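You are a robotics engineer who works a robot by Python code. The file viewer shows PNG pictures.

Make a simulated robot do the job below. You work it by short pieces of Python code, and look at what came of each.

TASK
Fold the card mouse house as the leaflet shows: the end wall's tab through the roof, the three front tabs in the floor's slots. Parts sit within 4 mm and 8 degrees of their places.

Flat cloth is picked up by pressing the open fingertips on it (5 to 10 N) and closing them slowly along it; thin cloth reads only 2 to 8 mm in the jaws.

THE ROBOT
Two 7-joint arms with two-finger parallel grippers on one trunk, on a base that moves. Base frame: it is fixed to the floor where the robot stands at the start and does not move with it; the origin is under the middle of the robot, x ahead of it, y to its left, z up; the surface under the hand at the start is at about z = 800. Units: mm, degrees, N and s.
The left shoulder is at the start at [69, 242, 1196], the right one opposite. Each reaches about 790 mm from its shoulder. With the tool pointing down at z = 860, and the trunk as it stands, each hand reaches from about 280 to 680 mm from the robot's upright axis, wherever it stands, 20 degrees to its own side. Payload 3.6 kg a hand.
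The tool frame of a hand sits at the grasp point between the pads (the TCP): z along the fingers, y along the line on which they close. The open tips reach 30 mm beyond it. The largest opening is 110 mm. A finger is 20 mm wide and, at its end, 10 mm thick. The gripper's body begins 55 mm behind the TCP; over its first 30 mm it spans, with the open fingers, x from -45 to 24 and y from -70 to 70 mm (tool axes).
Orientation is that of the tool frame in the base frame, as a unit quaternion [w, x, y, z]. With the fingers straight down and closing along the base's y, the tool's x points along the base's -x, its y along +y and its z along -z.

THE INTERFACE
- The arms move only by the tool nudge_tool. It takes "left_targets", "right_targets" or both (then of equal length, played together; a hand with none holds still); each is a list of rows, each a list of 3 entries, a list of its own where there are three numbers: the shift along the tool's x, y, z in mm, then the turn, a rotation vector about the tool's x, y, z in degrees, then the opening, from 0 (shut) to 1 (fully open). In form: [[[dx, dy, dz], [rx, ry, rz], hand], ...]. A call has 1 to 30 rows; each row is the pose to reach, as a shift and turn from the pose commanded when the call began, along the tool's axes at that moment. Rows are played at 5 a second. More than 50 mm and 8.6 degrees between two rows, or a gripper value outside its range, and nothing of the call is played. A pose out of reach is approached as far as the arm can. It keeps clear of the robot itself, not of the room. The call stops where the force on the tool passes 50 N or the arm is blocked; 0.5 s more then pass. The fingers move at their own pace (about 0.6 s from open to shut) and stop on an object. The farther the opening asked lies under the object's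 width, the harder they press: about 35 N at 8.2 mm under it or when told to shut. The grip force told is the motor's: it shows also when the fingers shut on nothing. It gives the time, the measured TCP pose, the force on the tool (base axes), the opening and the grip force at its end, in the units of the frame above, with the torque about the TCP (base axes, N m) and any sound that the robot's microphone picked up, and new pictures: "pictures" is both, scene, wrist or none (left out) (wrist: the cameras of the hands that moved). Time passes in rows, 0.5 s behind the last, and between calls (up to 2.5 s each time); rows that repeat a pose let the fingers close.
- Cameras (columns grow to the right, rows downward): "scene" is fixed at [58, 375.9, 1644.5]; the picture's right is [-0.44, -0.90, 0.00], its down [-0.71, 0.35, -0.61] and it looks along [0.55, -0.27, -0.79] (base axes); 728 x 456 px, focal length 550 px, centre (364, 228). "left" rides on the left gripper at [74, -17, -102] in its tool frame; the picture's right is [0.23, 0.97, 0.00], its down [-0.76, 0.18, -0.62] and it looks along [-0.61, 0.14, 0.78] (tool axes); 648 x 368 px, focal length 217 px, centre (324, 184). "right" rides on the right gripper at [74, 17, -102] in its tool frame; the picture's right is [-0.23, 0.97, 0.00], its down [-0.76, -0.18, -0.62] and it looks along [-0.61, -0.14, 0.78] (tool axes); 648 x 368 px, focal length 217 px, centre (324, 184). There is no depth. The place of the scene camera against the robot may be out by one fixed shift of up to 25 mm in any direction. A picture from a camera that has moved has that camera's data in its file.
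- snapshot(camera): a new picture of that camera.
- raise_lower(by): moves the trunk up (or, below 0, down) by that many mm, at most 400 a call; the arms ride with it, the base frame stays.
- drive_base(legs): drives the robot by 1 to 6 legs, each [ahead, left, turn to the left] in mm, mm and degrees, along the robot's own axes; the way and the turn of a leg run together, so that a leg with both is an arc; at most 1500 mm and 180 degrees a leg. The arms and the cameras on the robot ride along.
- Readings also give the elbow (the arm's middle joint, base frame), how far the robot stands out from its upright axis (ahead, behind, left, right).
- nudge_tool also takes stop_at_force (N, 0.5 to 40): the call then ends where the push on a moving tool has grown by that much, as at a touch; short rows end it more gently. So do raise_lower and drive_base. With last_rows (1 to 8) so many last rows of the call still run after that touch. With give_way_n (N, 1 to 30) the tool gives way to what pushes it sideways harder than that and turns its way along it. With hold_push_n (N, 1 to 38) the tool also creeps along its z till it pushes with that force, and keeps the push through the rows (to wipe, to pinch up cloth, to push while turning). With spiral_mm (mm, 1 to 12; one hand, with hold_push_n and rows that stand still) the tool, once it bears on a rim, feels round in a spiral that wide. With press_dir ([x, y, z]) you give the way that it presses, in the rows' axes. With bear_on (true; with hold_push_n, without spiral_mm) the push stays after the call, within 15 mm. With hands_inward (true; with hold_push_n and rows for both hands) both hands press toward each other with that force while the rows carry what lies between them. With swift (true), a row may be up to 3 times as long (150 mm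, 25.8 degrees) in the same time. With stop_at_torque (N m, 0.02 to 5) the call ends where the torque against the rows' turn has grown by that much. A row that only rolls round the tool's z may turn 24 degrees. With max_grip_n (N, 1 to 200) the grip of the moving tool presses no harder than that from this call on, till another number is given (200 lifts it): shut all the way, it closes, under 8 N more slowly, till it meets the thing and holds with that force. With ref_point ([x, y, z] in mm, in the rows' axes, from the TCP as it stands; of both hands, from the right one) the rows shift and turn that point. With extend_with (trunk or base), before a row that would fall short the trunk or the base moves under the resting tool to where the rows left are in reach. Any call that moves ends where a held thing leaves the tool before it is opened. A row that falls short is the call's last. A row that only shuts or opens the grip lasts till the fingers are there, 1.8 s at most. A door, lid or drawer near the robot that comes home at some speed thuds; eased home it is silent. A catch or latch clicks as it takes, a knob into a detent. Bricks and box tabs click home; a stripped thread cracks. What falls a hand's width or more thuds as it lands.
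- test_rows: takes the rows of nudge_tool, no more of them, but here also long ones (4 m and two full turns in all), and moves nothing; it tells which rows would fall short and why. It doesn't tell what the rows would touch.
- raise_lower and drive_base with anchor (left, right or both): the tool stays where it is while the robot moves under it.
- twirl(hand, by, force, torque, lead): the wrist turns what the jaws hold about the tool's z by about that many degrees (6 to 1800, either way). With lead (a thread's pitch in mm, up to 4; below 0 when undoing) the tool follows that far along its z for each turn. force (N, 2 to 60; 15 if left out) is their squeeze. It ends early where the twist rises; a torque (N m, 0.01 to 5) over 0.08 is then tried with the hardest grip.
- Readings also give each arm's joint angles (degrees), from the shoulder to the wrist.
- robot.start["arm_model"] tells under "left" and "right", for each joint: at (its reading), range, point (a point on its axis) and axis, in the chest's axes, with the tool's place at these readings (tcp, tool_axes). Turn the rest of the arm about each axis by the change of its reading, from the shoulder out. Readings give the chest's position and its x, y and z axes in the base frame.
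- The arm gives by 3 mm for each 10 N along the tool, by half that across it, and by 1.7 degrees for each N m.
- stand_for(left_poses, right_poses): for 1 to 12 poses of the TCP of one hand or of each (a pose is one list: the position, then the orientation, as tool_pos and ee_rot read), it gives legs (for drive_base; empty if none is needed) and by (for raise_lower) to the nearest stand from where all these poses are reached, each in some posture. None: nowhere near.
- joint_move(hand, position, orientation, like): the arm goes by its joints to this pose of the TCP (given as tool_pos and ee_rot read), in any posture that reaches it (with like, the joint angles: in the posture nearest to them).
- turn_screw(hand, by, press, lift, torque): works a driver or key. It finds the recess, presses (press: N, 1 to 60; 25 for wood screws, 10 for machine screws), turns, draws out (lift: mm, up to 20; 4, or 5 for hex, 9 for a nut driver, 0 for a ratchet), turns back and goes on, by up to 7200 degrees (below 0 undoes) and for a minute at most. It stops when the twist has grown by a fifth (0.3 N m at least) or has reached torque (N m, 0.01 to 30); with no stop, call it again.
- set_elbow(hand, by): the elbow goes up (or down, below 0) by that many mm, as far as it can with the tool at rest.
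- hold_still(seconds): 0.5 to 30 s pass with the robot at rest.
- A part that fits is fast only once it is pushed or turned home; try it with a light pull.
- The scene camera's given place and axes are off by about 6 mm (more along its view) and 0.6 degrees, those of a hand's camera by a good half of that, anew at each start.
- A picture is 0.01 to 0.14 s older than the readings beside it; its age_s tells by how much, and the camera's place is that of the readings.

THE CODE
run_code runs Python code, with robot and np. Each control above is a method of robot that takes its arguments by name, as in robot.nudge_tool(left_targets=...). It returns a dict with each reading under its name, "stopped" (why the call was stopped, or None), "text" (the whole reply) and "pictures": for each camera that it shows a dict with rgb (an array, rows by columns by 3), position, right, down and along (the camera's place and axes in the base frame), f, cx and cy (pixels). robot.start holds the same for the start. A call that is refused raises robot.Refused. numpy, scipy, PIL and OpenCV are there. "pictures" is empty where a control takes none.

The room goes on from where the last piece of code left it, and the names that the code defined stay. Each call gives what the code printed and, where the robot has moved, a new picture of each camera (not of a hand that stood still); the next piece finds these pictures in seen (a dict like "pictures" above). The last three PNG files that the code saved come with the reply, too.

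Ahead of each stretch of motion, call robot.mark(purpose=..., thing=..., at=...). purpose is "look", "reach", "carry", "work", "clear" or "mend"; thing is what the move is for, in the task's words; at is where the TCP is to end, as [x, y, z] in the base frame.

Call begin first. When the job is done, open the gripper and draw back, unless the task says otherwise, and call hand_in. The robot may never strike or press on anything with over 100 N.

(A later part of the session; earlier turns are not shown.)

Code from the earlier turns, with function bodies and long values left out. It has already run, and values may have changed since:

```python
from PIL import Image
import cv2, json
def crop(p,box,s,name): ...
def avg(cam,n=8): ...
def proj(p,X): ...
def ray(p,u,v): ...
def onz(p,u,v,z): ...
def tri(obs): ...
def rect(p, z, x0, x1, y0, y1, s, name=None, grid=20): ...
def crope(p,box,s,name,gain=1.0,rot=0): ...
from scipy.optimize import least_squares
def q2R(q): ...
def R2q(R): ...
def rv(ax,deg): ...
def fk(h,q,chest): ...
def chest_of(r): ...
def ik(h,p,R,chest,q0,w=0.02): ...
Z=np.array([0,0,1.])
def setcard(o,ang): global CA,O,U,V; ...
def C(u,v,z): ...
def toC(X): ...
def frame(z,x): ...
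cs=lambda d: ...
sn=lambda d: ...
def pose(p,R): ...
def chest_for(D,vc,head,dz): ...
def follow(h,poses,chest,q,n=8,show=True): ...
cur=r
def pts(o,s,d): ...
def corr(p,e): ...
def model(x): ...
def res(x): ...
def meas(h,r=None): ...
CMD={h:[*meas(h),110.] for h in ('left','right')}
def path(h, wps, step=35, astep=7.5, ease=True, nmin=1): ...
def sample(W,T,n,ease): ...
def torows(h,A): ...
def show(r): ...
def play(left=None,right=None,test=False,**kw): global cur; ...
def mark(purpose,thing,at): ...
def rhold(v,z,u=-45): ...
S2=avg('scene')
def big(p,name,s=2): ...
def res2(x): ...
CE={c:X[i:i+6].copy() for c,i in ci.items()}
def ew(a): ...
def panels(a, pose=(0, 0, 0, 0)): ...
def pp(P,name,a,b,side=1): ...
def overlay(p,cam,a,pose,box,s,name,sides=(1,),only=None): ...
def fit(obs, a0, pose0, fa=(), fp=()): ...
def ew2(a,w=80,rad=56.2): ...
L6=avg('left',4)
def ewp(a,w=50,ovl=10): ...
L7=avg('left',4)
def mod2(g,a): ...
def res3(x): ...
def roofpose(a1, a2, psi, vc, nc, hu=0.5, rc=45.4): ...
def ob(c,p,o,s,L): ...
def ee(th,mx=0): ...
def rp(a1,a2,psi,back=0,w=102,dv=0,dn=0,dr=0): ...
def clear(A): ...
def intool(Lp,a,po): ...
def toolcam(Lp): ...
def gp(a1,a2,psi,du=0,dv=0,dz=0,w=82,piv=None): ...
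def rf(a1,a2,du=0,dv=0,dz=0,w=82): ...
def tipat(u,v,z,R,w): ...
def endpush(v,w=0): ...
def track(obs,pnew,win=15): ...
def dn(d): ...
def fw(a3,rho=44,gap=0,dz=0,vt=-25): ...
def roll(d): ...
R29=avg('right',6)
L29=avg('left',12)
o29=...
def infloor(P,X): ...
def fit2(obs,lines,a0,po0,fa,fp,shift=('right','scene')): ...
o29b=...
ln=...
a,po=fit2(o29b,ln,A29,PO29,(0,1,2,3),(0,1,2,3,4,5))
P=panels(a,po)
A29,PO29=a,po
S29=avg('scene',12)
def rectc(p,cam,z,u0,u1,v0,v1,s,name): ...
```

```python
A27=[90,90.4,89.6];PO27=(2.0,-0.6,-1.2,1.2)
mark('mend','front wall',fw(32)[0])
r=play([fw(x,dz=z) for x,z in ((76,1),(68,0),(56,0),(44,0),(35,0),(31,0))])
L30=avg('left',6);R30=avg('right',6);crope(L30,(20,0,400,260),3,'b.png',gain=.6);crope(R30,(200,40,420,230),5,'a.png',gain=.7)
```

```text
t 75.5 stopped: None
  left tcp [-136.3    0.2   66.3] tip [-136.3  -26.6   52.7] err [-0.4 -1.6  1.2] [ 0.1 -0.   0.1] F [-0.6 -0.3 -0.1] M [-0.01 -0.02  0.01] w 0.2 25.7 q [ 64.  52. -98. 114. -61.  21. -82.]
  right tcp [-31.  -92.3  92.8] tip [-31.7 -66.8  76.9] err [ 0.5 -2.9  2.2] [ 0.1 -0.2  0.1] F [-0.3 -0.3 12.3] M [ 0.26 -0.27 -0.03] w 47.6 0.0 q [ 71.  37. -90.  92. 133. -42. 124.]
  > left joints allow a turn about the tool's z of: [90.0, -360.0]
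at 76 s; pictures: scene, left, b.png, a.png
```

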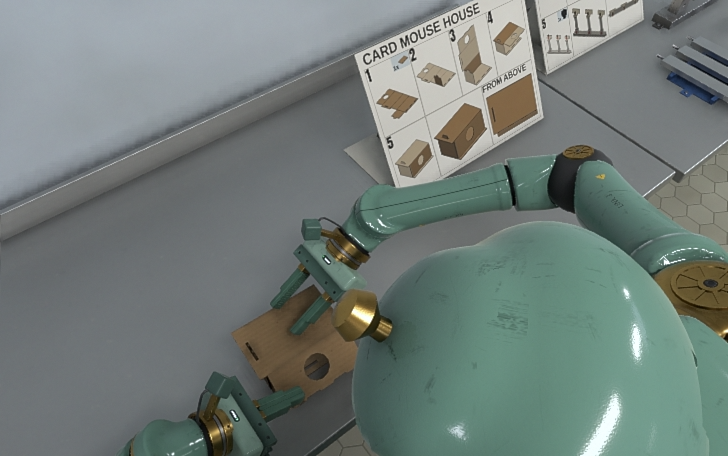

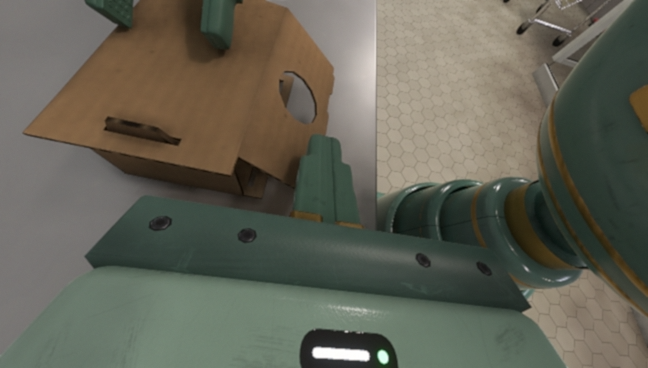

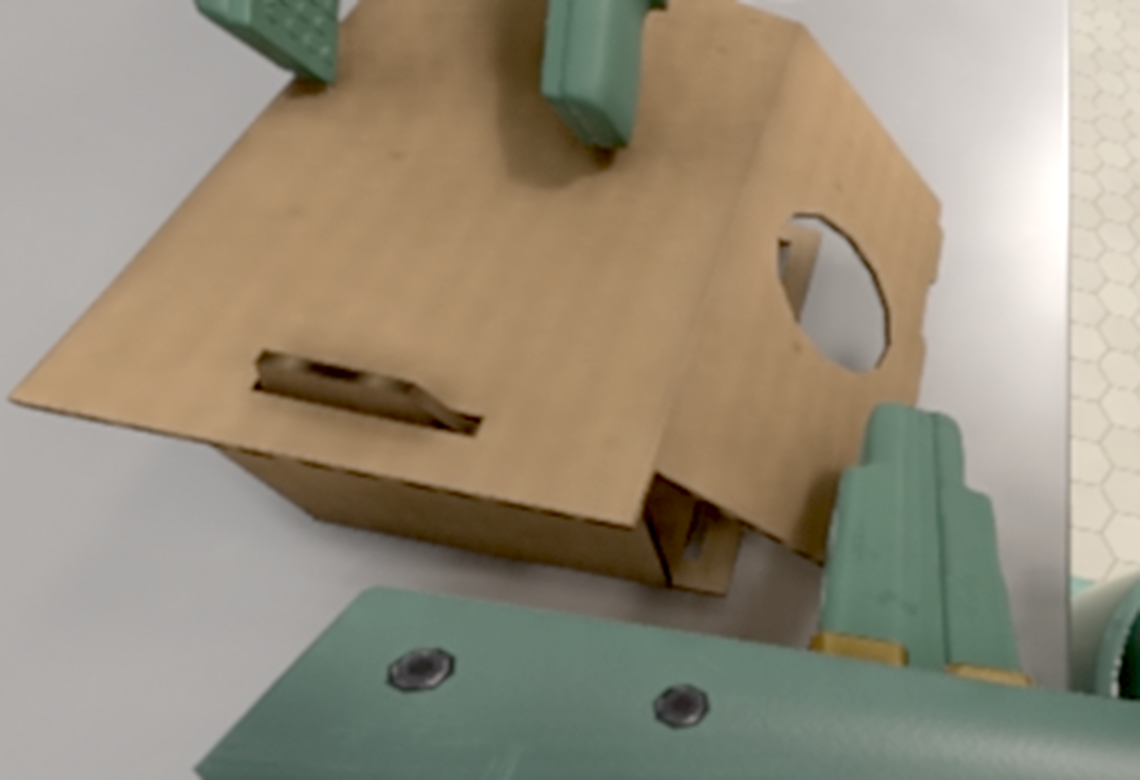

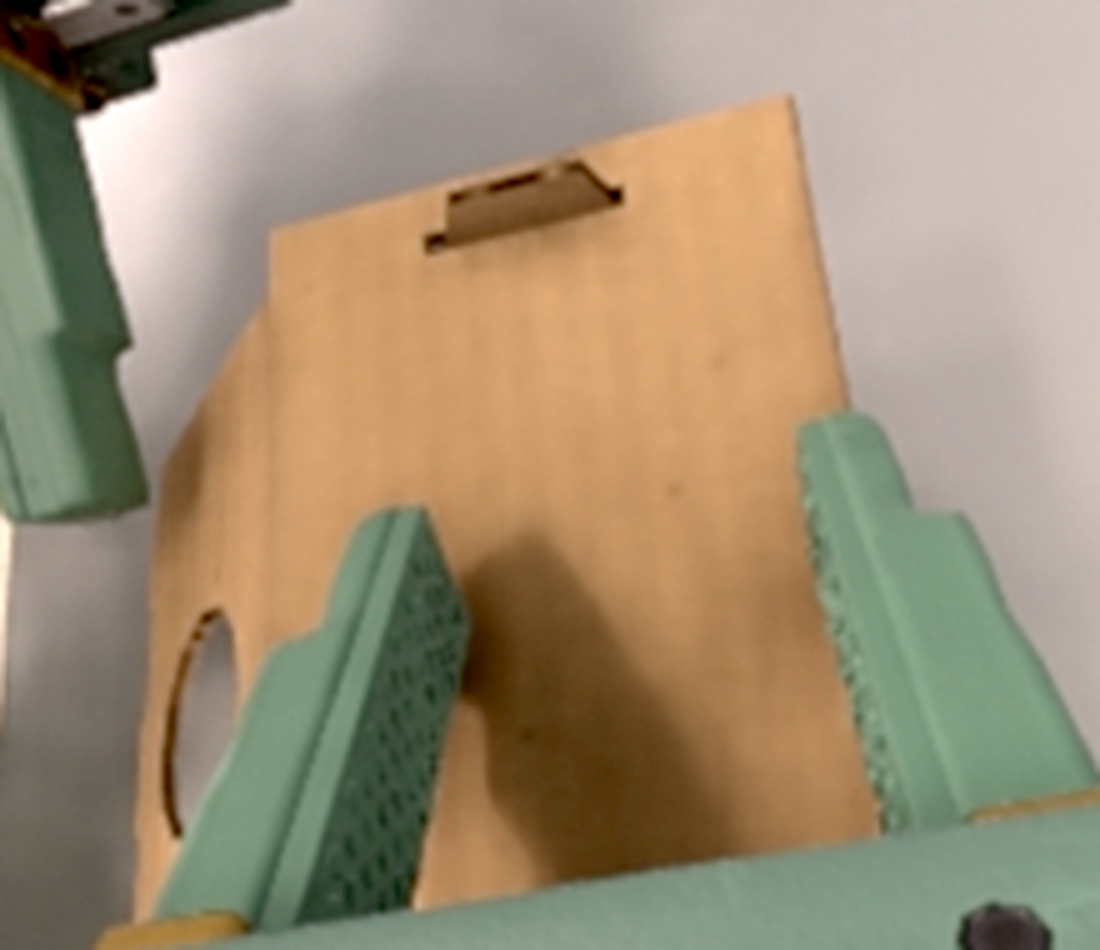

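```python
o30=ob('left',L30,(20,0),3,[('roof',28.6,1.8,-1,251,389),('roof',62.4,-2.2,-1,485,418),('roof',62.4,1.8,-1,475,437),('roof',0,11.3,-1,8,398),('end',73.5,-34.35,1,264,349),('end',73.5,-56.35,1,415,382),('floor',0,0,-1,316,520),('roof',90.7,11.3,-1,636,523),('floor',-87.8,0,-1,668,589),('floor',-101.9,0,-1,726,598),('front',61.7,-140,-1,941,205),('roof',90.7,-140,-1,801,23),('floor',-101.9,-140,1,823,232)])+ob('right',R30,(200,40),5,[('roof',90.7,11.3,-1,270,233),('roof',0,11.3,-1,790,95),('roof',62.4,-2.2,-1,424,256),('roof',28.6,-2.2,-1,625,203)])
a,po=fit2(o30,[],[90,90.4,89.6,38],(2,-.6,-1.2,1.2,0,0),(0,1,2,3),(0,1,2,3),shift=('right',));A30,PO30=a,po
P=panels(a,po);print(toC(pp(P,'roof',66,-140,1)),toC(pp(P,'floor',-66,-140,1)))
# the same from the right camera alone, for the right hand
a_,poR=fit(o30[-4:],a,list(po[:3])+[0,0,0],fp=(0,1,2));P=panels(a_,poR);print(toC(pp(P,'roof',66,-140,1)))
def rin(v,z,u,tilt,w=0):
    R=frame(cs(tilt)*V-sn(tilt)*Z,Z);return C(u,v,z)-30*R[:,2]+10*R[:,0],R,w
p,R=meas('right');f=R.T@np.array(cur['right_contact_force']);CMD['right']=[p-R@(f*[.15,.15,.3])-1*Z,R,48]
ar=[rin(-73,73,-32,32,48),rin(-88,80,-36,32,38),rin(-122,82,-47,33,18),rin(-156,79,-57,34,0),rin(-168,60,-63,35,0),rin(-162,36,-65,36,0),rin(-144,17,-65,37,0),rin(-123,9,-65,37,0),rin(-110,6.5,-65,37,0),rin(-107,5.5,-65,37,0)]
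play(right=ar,test=True)
mark('mend','floor of the house',ar[-1][0])
r=play(right=ar)
if not r['stopped']:
    r=play(right=[rin(-107,z,-65,37) for z in (4,2.8,2,1.5)],hold_push_n=16,press_dir=[float(x) for x in CMD['right'][1].T@(-Z)],bear_on=True)
L31=avg('left',6);R31=avg('right',6);crope(R31,(150,20,500,230),4,'a.png',gain=.7)
```

```text
angles [90.2 90.5 89.7 40.4] pose [ 4.1 -2.5 -1.2  2.1  0.   0. ] res [ 1.1  1.1 -0.3  0.6 -0.1  0.6  0.6  0.1 -0.9 -0.4  0.  -0.3 -0.6 -0.1
 -2.4 -0.2  2.2 -0.5  0.6 -0.2 -0.5 -0.8  1.  -0.2  0.3 -0.8  0.2  0.1
 -0.1 -0.4  0.3 -0.1 -0.4  0.3  0.1 -0.3  0.2]
[ -65.34603386 -141.0522233    65.24748554] [ -64.78608882 -141.06396158    4.30175428]
angles [90.2 90.5 89.7 40.4] pose [ 3.2 -1.1 -1.2  0.   0.   0. ] res [ 1.2  0.1 -0.9  0.   0.7 -0.2 -0.6  0.3]
[ -66.3279242  -139.61778397   63.14573126]
every row is in reach
t 77.8 stopped: None
  left tcp [-134.9    0.9   65.5] tip [-134.8  -25.9   51.9] err [ 1.1 -0.9  0.4] [ 0.1 -0.   0.1] F [-0.6  0.5 -0.2] M [ 0.01  0.03 -0.03] w 0.2 25.3 q [ 64.  52. -98. 114. -61.  21. -83.]
  right tcp [ -65.7 -127.1   30.1] tip [ -65.8 -103.5   11.6] err [-0.7 -2.2 -1.4] [-1.   1.1 -0.5] F [-0.8  0.1 -0.2] M [ 0.01 -0.05  0.  ] w 0.3 24.7 q [ 66.  42. -94.  96. 123. -37. 124.]
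  > right joints allow a turn about the tool's z of: [80.0, -310.0]
t 78.8 stopped: None
  left tcp [-135.9    2.    64.8] tip [-135.7  -24.7   51.1] err [ 0.1  0.3 -0.3] [ 0.2 -0.1  0.2] F [0.  0.  0.7] M [ 0.01 -0.01 -0.01] w 0.2 25.2 q [ 64.  52. -98. 114. -61.  21. -83.]
  right tcp [ -65.2 -126.2   28.3] tip [ -65.3 -102.2   10.3] err [ 0.1 -1.6  3.9] [0. 0. 0.] F [ 0.4 -0.8 18.9] M [0.34 0.01 0.  ] w 0.3 24.8 q [ 65.  42. -93.  95. 124. -37. 122.]
  > right joints allow a turn about the tool's z of: [80.0, -310.0]
at 79 s; pictures: scene, right, a.png
```

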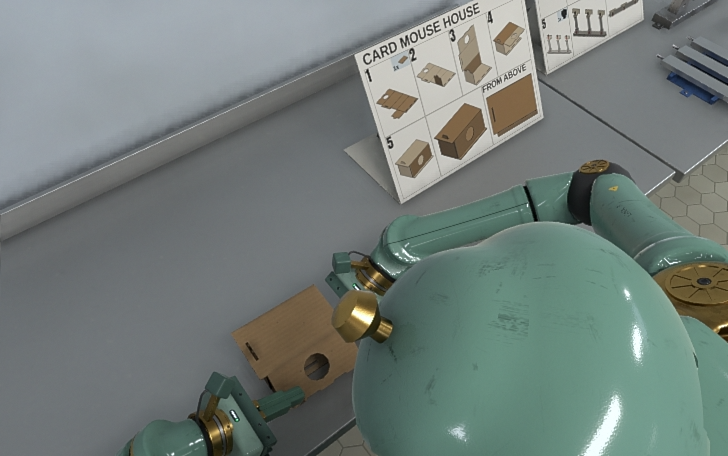

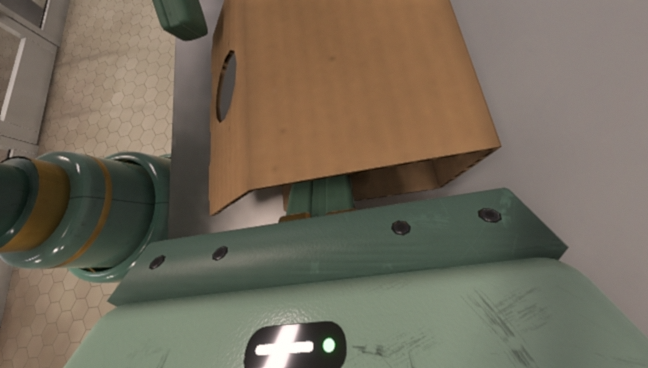

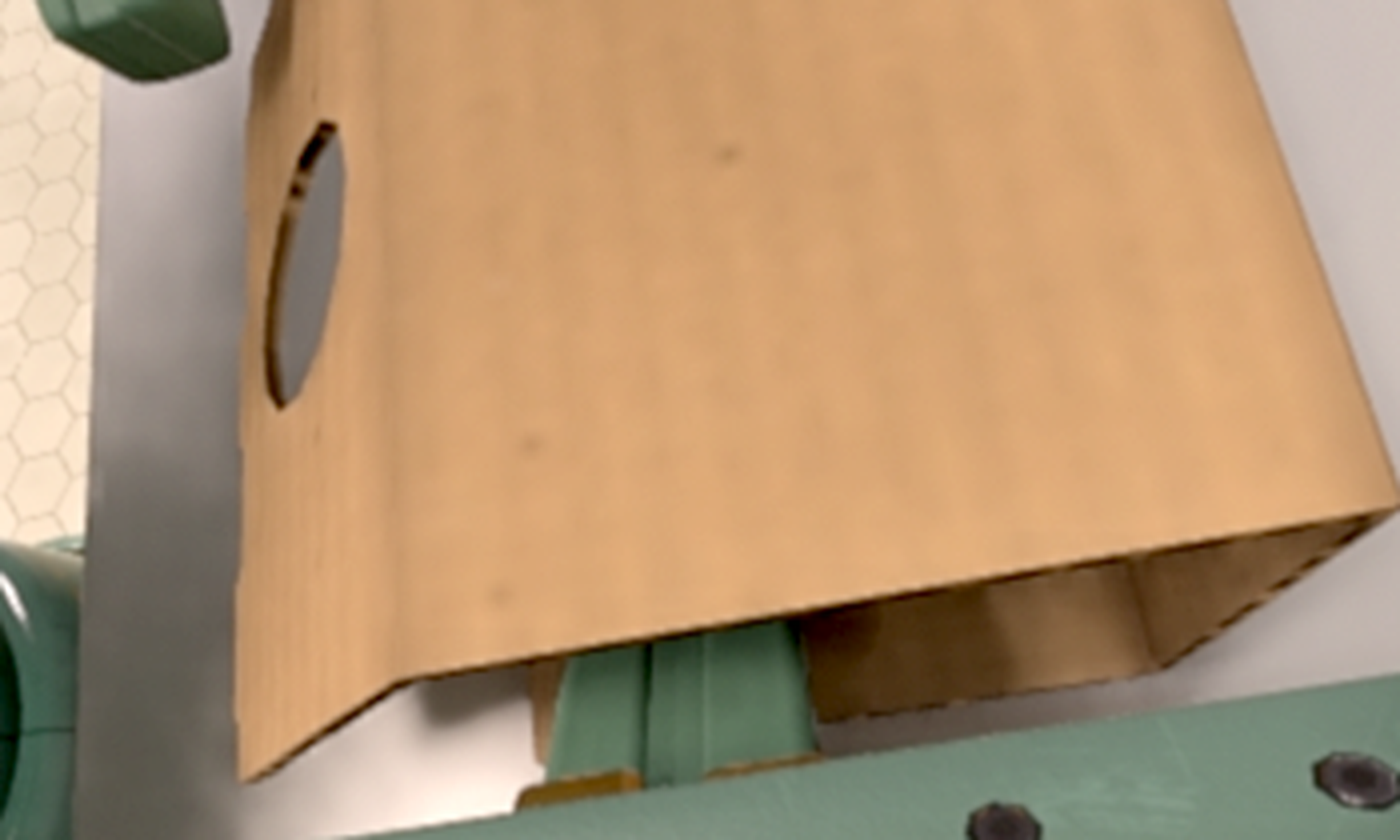

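```python
A27=[90,90.5,89.6];PO27=(3.2,-1.2,-1.2,1.0)
mark('work','fold the front wall down',fw(76)[0])
r=play([fw(x) for x in (40,52,63,71,75.5)])
L32=avg('left',10);R32=avg('right',10)
o32=ob('right',R31,(150,20),4,[('roof',90.7,-140,1,412,686),('roof',0,-140,-1,1396,503),('floor',0,-140,-1,1164,672),('front',61.7,-140,-1,241,783),('floor',-101.9,-140,1,535,764)])
a_,poR=fit(o32,[90,90.5,89.7,40],[3.2,-1.1,-1.2,0,0,0],fa=(3,),fp=(0,1,2,3));P=panels(a_,poR)
tp,tR=meas('right');tp2=R31['position']-tR@np.array([74,17,-102.])
for r_ in (48,66,82):
    e=tR.T@(pp(P,'roof',r_,-140,1)-tp2);d=np.hypot(e[0]+9.5,30-e[2])
    print(e.round(1),'turn to touch',np.degrees(np.arcsin((e[0]+9.5)/d)-np.arcsin(19.5/d)).round(1))
crope(R32,(150,20,510,230),4,'a.png',gain=.7);crope(L32,(20,0,400,260),3,'b.png',gain=.6)
```

```text
t 80.1 stopped: None
  left tcp [-110.1    0.5   45. ] tip [-110.1  -26.2   31.3] err [-1.5 -1.2  0.9] [ 0.1 -0.1  0. ] F [-1.4 -0.7  2.2] M [-0.02  0.   -0.06] w 0.2 25.1 q [ 60.  49. -93. 105. -58.  27. -91.]
  right tcp [ -66.5 -124.8   29.4] tip [ -66.6 -100.9   11.3] err [-1.3 -0.2  5. ] [-0.2  0.1 -0.2] F [-0.1  0.1 14.1] M [ 0.29 -0.03  0.  ] w 0.3 24.6 q [ 65.  42. -93.  96. 124. -37. 122.]
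  > left joints allow a turn about the tool's z of: [90.0, -350.0]
angles [90.  90.5 89.7 38.8] pose [ 3.  -1.4 -1.2 -1.4  0.   0. ] res [ 0.2 -0.4  0.5  0.3 -1.2 -0.3  0.   0.2 -0.   0.2]
[ 19.3  17.3 -32.8] turn to touch 8.2
[ 19.2  -0.7 -32.4] turn to touch 8.2
[ 19.  -16.7 -32.1] turn to touch 8.1
at 80 s; pictures: scene, left, a.png, b.png
```

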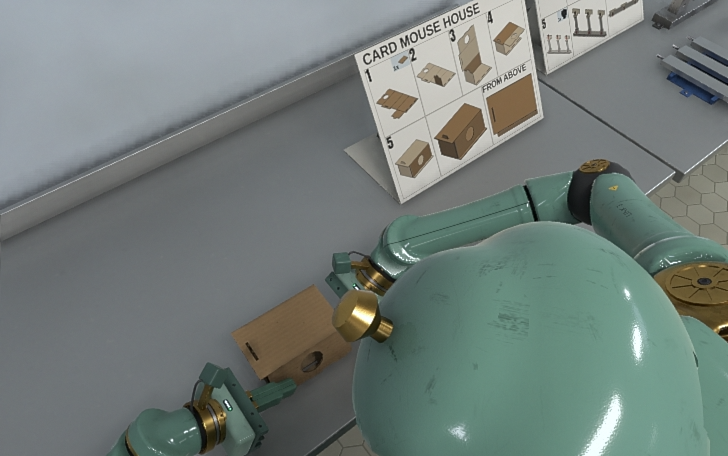

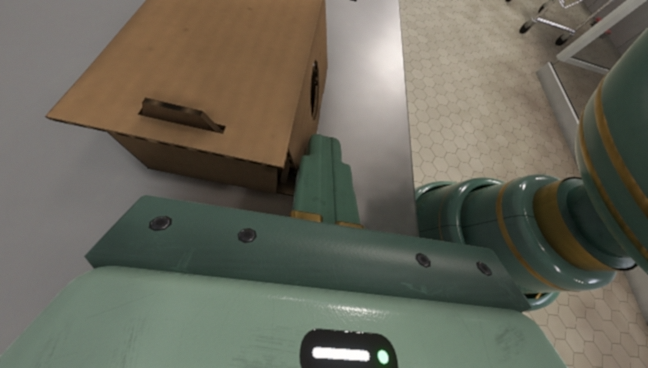

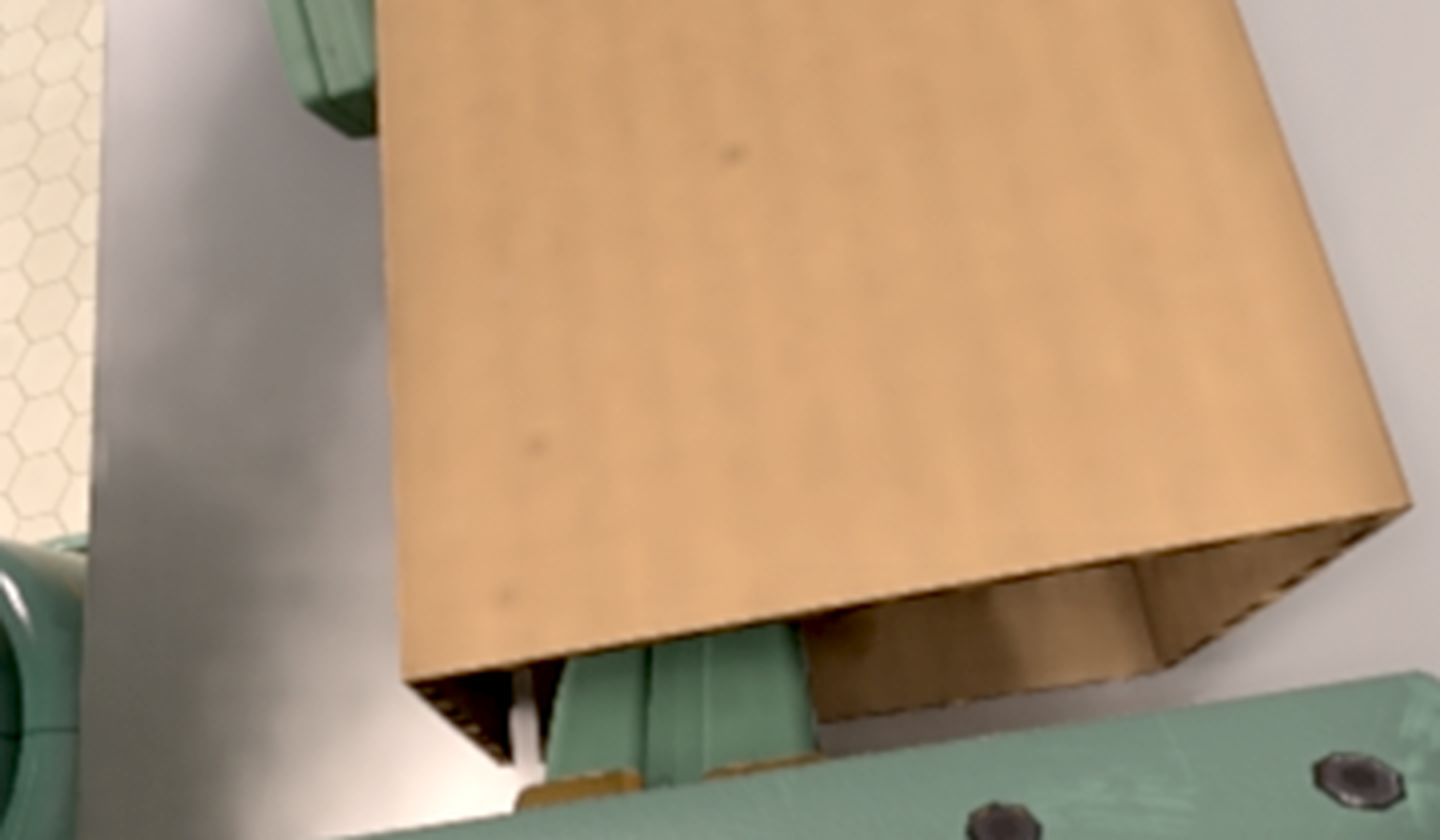

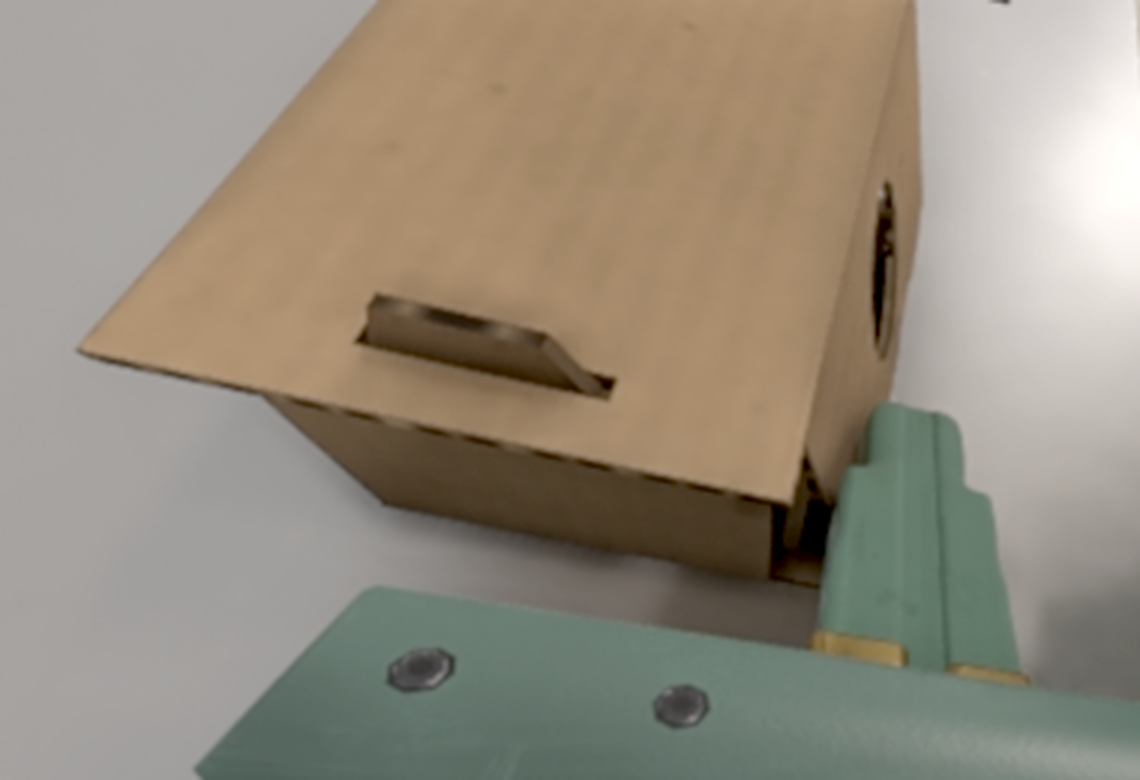

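```python
p,R=meas('right');f=R.T@(16*Z);CMD['right']=[p-R@(f*[.15,.15,.3]),R,0]
pL,RLv,_=CMD['right'];pL=pL.copy();tc_=pL+30*RLv[:,2]-9.5*RLv[:,0]
def lever(d): Q=rv(-U,d);return (tc_+Q@(pL-tc_),Q@RLv,0)
print(toC(lever(0)[0]),toC(lever(8)[0]))
def pd(): return [float(x) for x in CMD['right'][1].T@(-Z)]
mark('work','prop the roof from inside',lever(9)[0])
r=play(right=[lever(d) for d in (2.5,5,6.5,7.3,7.9)],hold_push_n=16,press_dir=pd(),bear_on=True)
o32L=ob('left',L32,(20,0),3,[('roof',28.6,1.8,-1,354,343),('roof',62.4,-2.2,-1,618,379),('roof',0,11.3,-1,76,349),('end',73.5,-34.35,1,377,292),('end',73.5,-56.35,1,547,332),('floor',0,0,-1,384,505),('roof',90.7,11.3,-1,792,500),('floor',-87.8,0,-1,772,579)])
def look():
    global Ln,Rn
    Ln=avg('left',10);Rn=avg('right',10)
    o=track(o32L,Ln)
    for oo in (o32L,o): fit(oo,[90,90.5,89.7,76],[3,-1,-1.2,1,0,0],fa=(1,2),fp=(0,1,2,3))
    crope(Rn,(150,20,550,260),3,'a.png',gain=.6);crope(Ln,(20,0,400,260),3,'b.png',gain=.6)
look()
```

```text
[ -66.50464895 -123.64582462   26.12520532] [ -66.50464895 -119.89439086   28.4054753 ]
t 81.5 stopped: None
  left tcp [-110.2    0.5   45.1] tip [-110.1  -26.2   31.5] err [-1.6 -1.2  1. ] [ 0.1 -0.   0.1] F [-1.7 -0.2 -0.5] M [-0.05  0.   -0.02] w 0.2 25.5 q [ 60.  49. -93. 105. -58.  27. -91.]
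  right tcp [ -66.6 -122.    31.8] tip [ -66.8 -100.7   10.7] err [ 0.  -1.7  4.3] [0. 0. 0.] F [ 0.1 -1.1 18.9] M [0.24 0.03 0.05] w 0.3 24.5 q [  74.   40. -101.   98.  113.  -36.  138.]
  > right joints allow a turn about the tool's z of: [80.0, -320.0]
[[-0.30000001192092896, -0.10000000149011612], [-0.10000000149011612, -0.10000000149011612], [0.0, -0.10000000149011612], [-0.30000001192092896, -0.20000000298023224], [0.10000000149011612, -0.10000000149011612], [-0.10000000149011612, -0.20000000298023224], [-0.10000000149011612, -0.0], [0.0, -0.10000000149011612]]
angles [90.  90.5 89.3 76. ] pose [ 2.5 -1.1 -1.4  1.5  0.   0. ] res [ 0.9  0.7 -0.2  0.   0.1 -0.2 -1.6 -0.4  1.   0.1  0.1  0.1 -1.  -0.7
  1.1  0.7]
angles [90.  90.5 89.3 76. ] pose [ 2.4 -1.1 -1.4  1.7  0.   0. ] res [ 1.1  0.6 -0.2  0.  -0.  -0.2 -1.5 -0.3  0.8  0.1  0.2  0.2 -0.9 -0.8
  1.2  0.7]
at 81 s; pictures: scene, right, a.png, b.png
```

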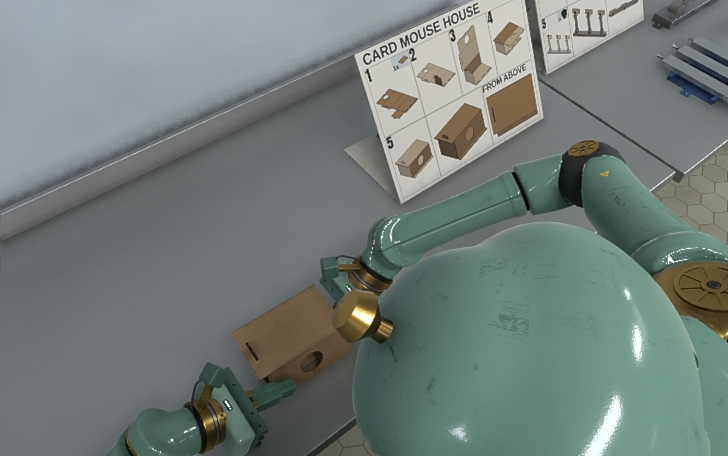

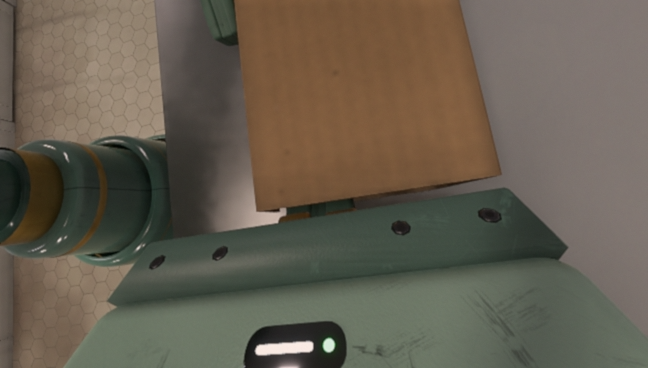

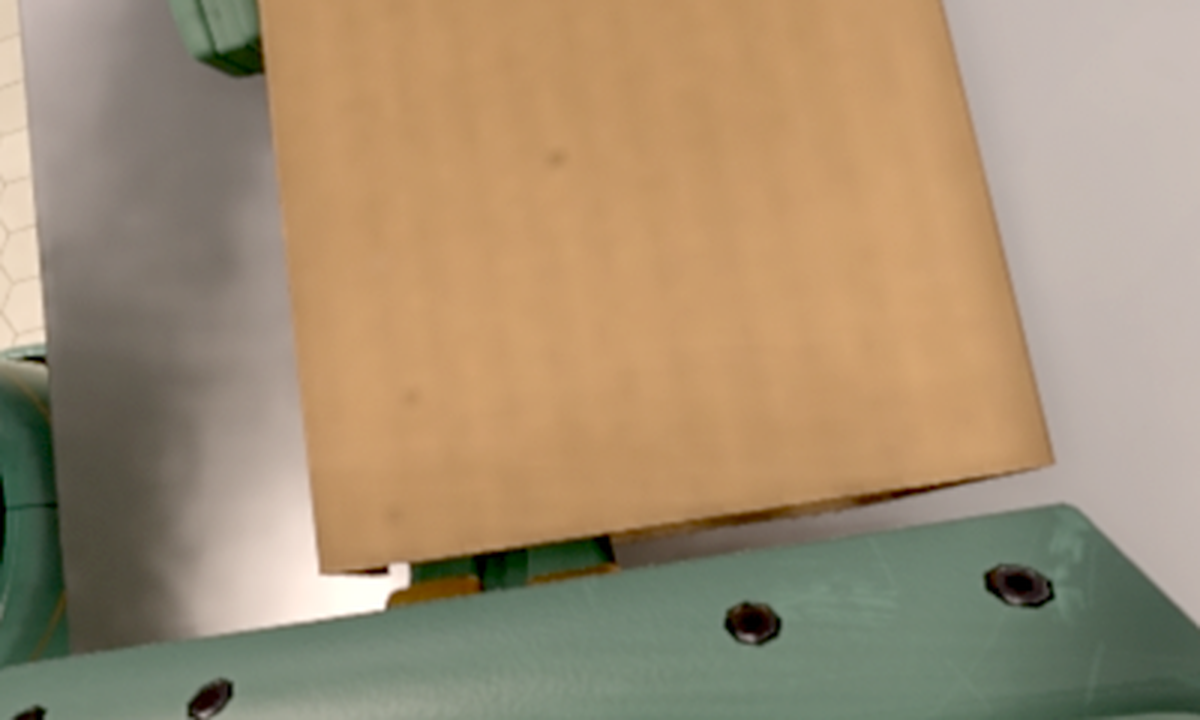

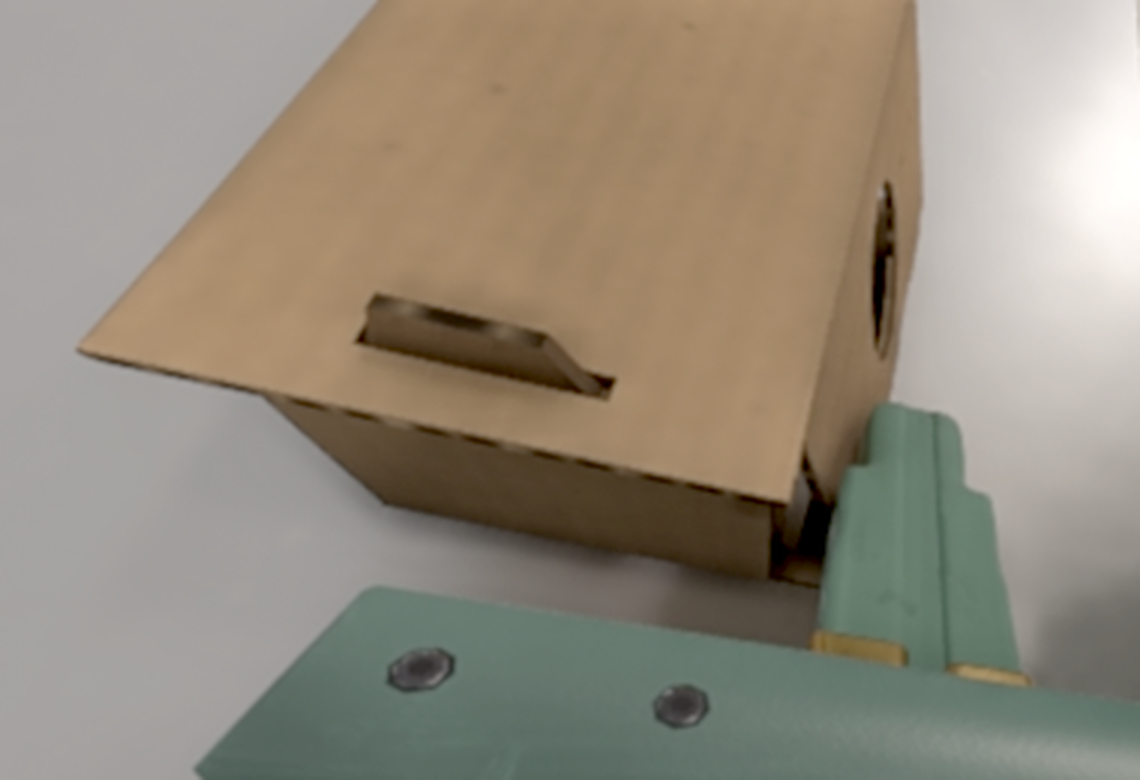

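```python
def leverrel(ds,N=16):
    p0,R0_,_=CMD['right'];c=p0+30*R0_[:,2]-9.5*R0_[:,0]+3*Z
    return play(right=[(c+rv(-U,d)@(p0-c),rv(-U,d)@R0_,0) for d in ds],hold_push_n=N,press_dir=pd(),bear_on=True)
mark('work','prop the roof from inside',lever(9.5)[0])
r=leverrel((.6,1.2,1.7))
look()
```

```text
t 82.3 stopped: None
  left tcp [-109.9    0.5   45.2] tip [-109.9  -26.3   31.6] err [-1.3 -1.3  1.1] [ 0.1 -0.   0.1] F [-1.3  0.2  1.7] M [-0.01  0.06 -0.02] w 0.2 25.4 q [ 60.  49. -93. 105. -58.  27. -91.]
  right tcp [ -66.5 -121.5   32. ] tip [ -66.7 -100.6   10.5] err [ 0.2 -1.6  3.5] [0. 0. 0.] F [ 1.1 -2.3 14.8] M [0.73 0.06 0.  ] w 0.3 24.7 q [  75.   39. -102.   98.  112.  -36.  140.]
  > right joints allow a turn about the tool's z of: [80.0, -320.0]
[[0.30000001192092896, 0.10000000149011612], [0.10000000149011612, 0.0], [0.8999999761581421, 0.30000001192092896], [0.699999988079071, 0.4000000059604645], [0.8999999761581421, 0.4000000059604645], [0.699999988079071, -0.0], [0.30000001192092896, 0.20000000298023224], [0.699999988079071, -0.0]]
angles [90.  90.5 89.3 76. ] pose [ 2.5 -1.1 -1.4  1.5  0.   0. ] res [ 0.9  0.7 -0.2  0.   0.1 -0.2 -1.6 -0.4  1.   0.1  0.1  0.1 -1.  -0.7
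  1.1  0.7]
angles [90.  90.4 89.3 76. ] pose [ 2.3 -1.1 -1.4  1.6  0.   0. ] res [ 1.   0.7 -0.1  0.  -0.  -0.2 -1.4 -0.4  0.9  0.1  0.1  0.2 -0.9 -0.8
  0.9  0.8]
at 82 s; pictures: scene, a.png, b.png
```

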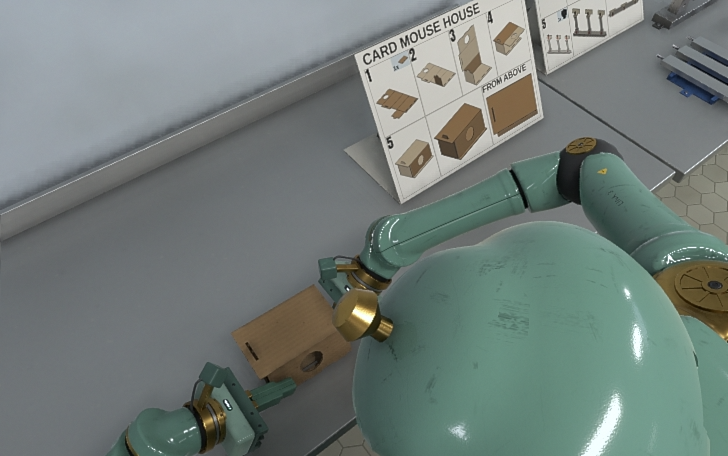

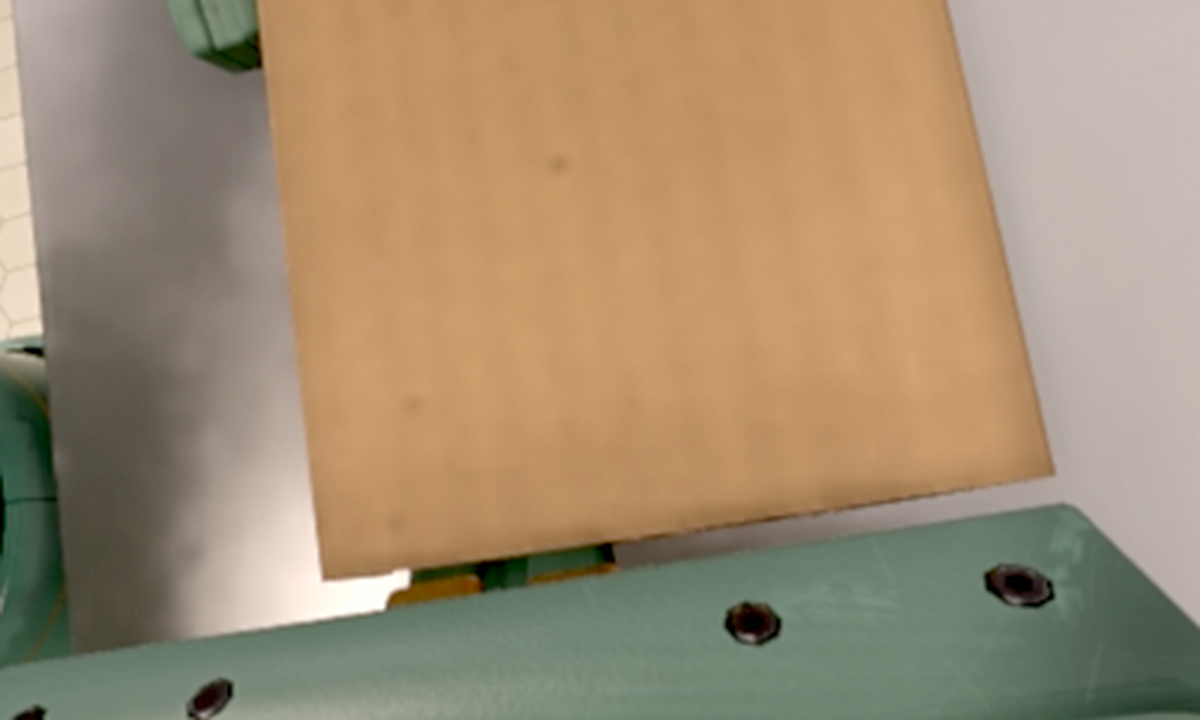

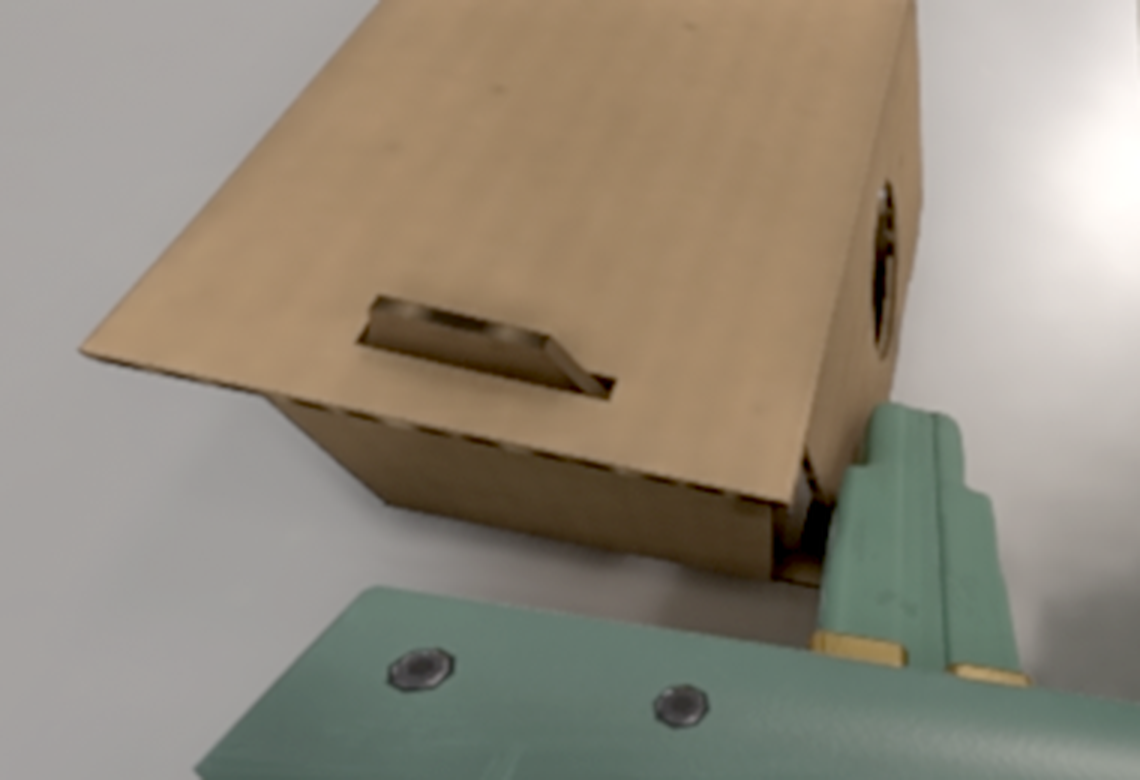

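```python
mark('work','prop the roof from inside',lever(10.5)[0])
r=leverrel((.4,.8,1.1),N=20)
look()
```

```text
t 83.2 stopped: None
  left tcp [-110.     0.6   45.5] tip [-109.9  -26.1   31.9] err [-1.4 -1.2  1.4] [ 0.  -0.2  0.2] F [-0.1 -0.6  2.7] M [-0.03  0.04 -0.04] w 0.2 25.6 q [ 60.  49. -93. 105. -58.  27. -91.]
  right tcp [ -65.  -122.2   31.3] tip [ -65.1 -101.4    9.7] err [ 0.3 -2.2  4.7] [0. 0. 0.] F [ 2.  -3.2 19.4] M [1.07 0.19 0.05] w 0.3 24.8 q [  75.   39. -103.   99.  111.  -36.  141.]
  > right joints allow a turn about the tool's z of: [70.0, -320.0]
[[0.10000000149011612, 0.30000001192092896], [-0.20000000298023224, -0.10000000149011612], [1.100000023841858, 0.5], [0.8999999761581421, 0.800000011920929], [0.8999999761581421, 0.800000011920929], [0.800000011920929, 0.0], [-0.0, -0.10000000149011612], [0.5, 0.10000000149011612]]
angles [90.  90.5 89.3 76. ] pose [ 2.5 -1.1 -1.4  1.5  0.   0. ] res [ 0.9  0.7 -0.2  0.   0.1 -0.2 -1.6 -0.4  1.   0.1  0.1  0.1 -1.  -0.7
  1.1  0.7]
angles [90.  90.3 89.1 76. ] pose [ 3.1 -1.9 -1.5  3.2  0.   0. ] res [ 1.   0.6 -0.1  0.  -0.  -0.1 -1.5 -0.4  0.8  0.1  0.3  0.1 -1.  -0.7
  1.1  0.7]
at 83 s; pictures: scene, a.png, b.png
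```

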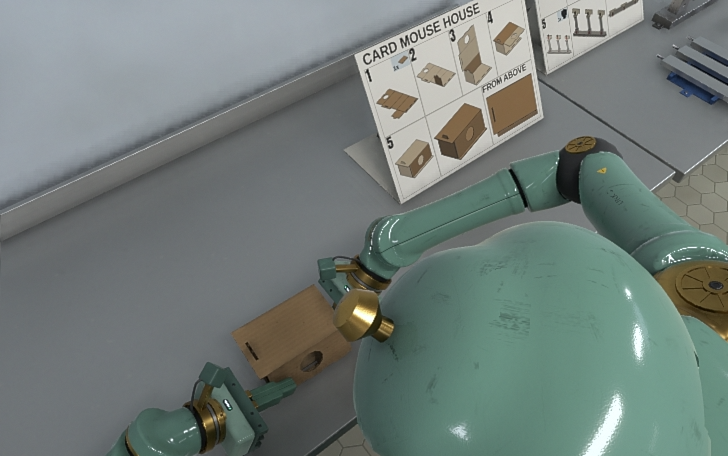

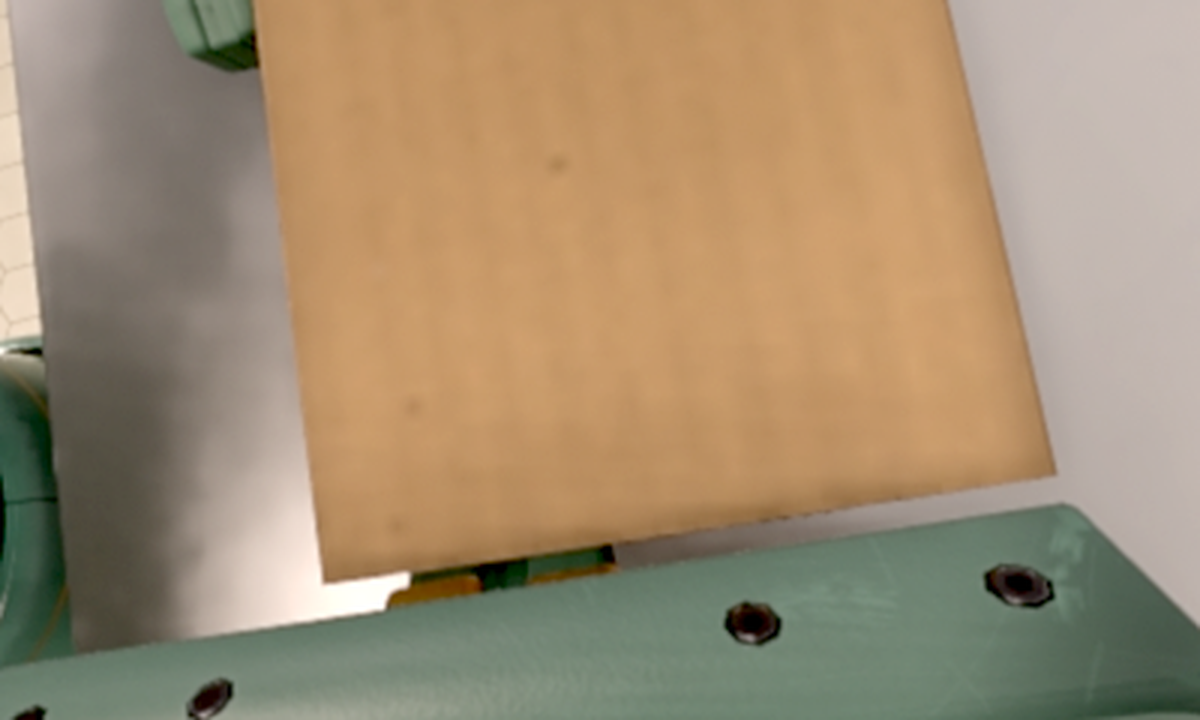

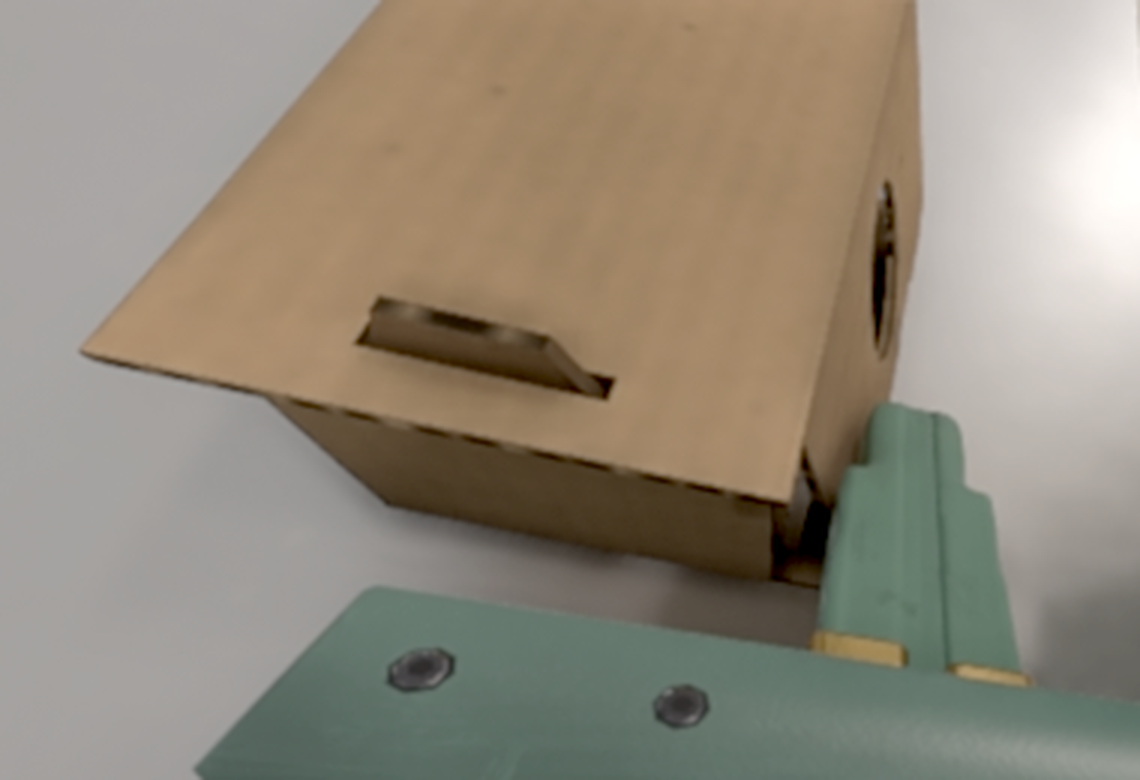

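```python
mark('work','front tabs into the floor slots',fw(90)[0])
r=play([fw(x,dz=1.0) for x in (77,78.5,80,81.5,83,84.5,86,87.5,89,90)],stop_at_force=3)
Ln=avg('left',10);Rn=avg('right',10);Sn=avg('scene',10)
crope(Rn,(220,160,340,240),9,'a.png',gain=.6);crope(Ln,(20,0,400,260),3,'b.png',gain=.6);crope(Sn,(255,325,360,405),10,'c.png',gain=.8)
```

```text
t 84.6 stopped: stopped in row 5 (left hand): the force on the tool changed by as much as was asked; the commanded pose now lies on the row's line, as far along as the tool got
  left tcp [-106.7    1.5   45. ] tip [-106.6  -25.2   31.3] err [-0.3 -0.1  0.1] [0. 0. 0.] F [-2.1 -0.7  0.7] M [ 0.03  0.05 -0.06] w 0.2 25.6 q [ 60.  48. -93. 104. -58.  27. -91.]
  right tcp [ -65.  -122.1   31.4] tip [ -65.1 -101.4    9.7] err [ 0.3 -2.1  4.8] [-0.2  0.1  0.1] F [ 0.9 -1.5 19.1] M [0.94 0.14 0.02] w 0.3 24.1 q [  75.   39. -103.   99.  110.  -36.  142.]
  > left joints allow a turn about the tool's z of: [90.0, -350.0]
  > stopped in row 5 (left hand): the force on the tool changed by as much as was asked; the commanded pose now lies on the row's line, as far along as the tool got
at 85 s; pictures: scene, a.png, b.png, c.png
```

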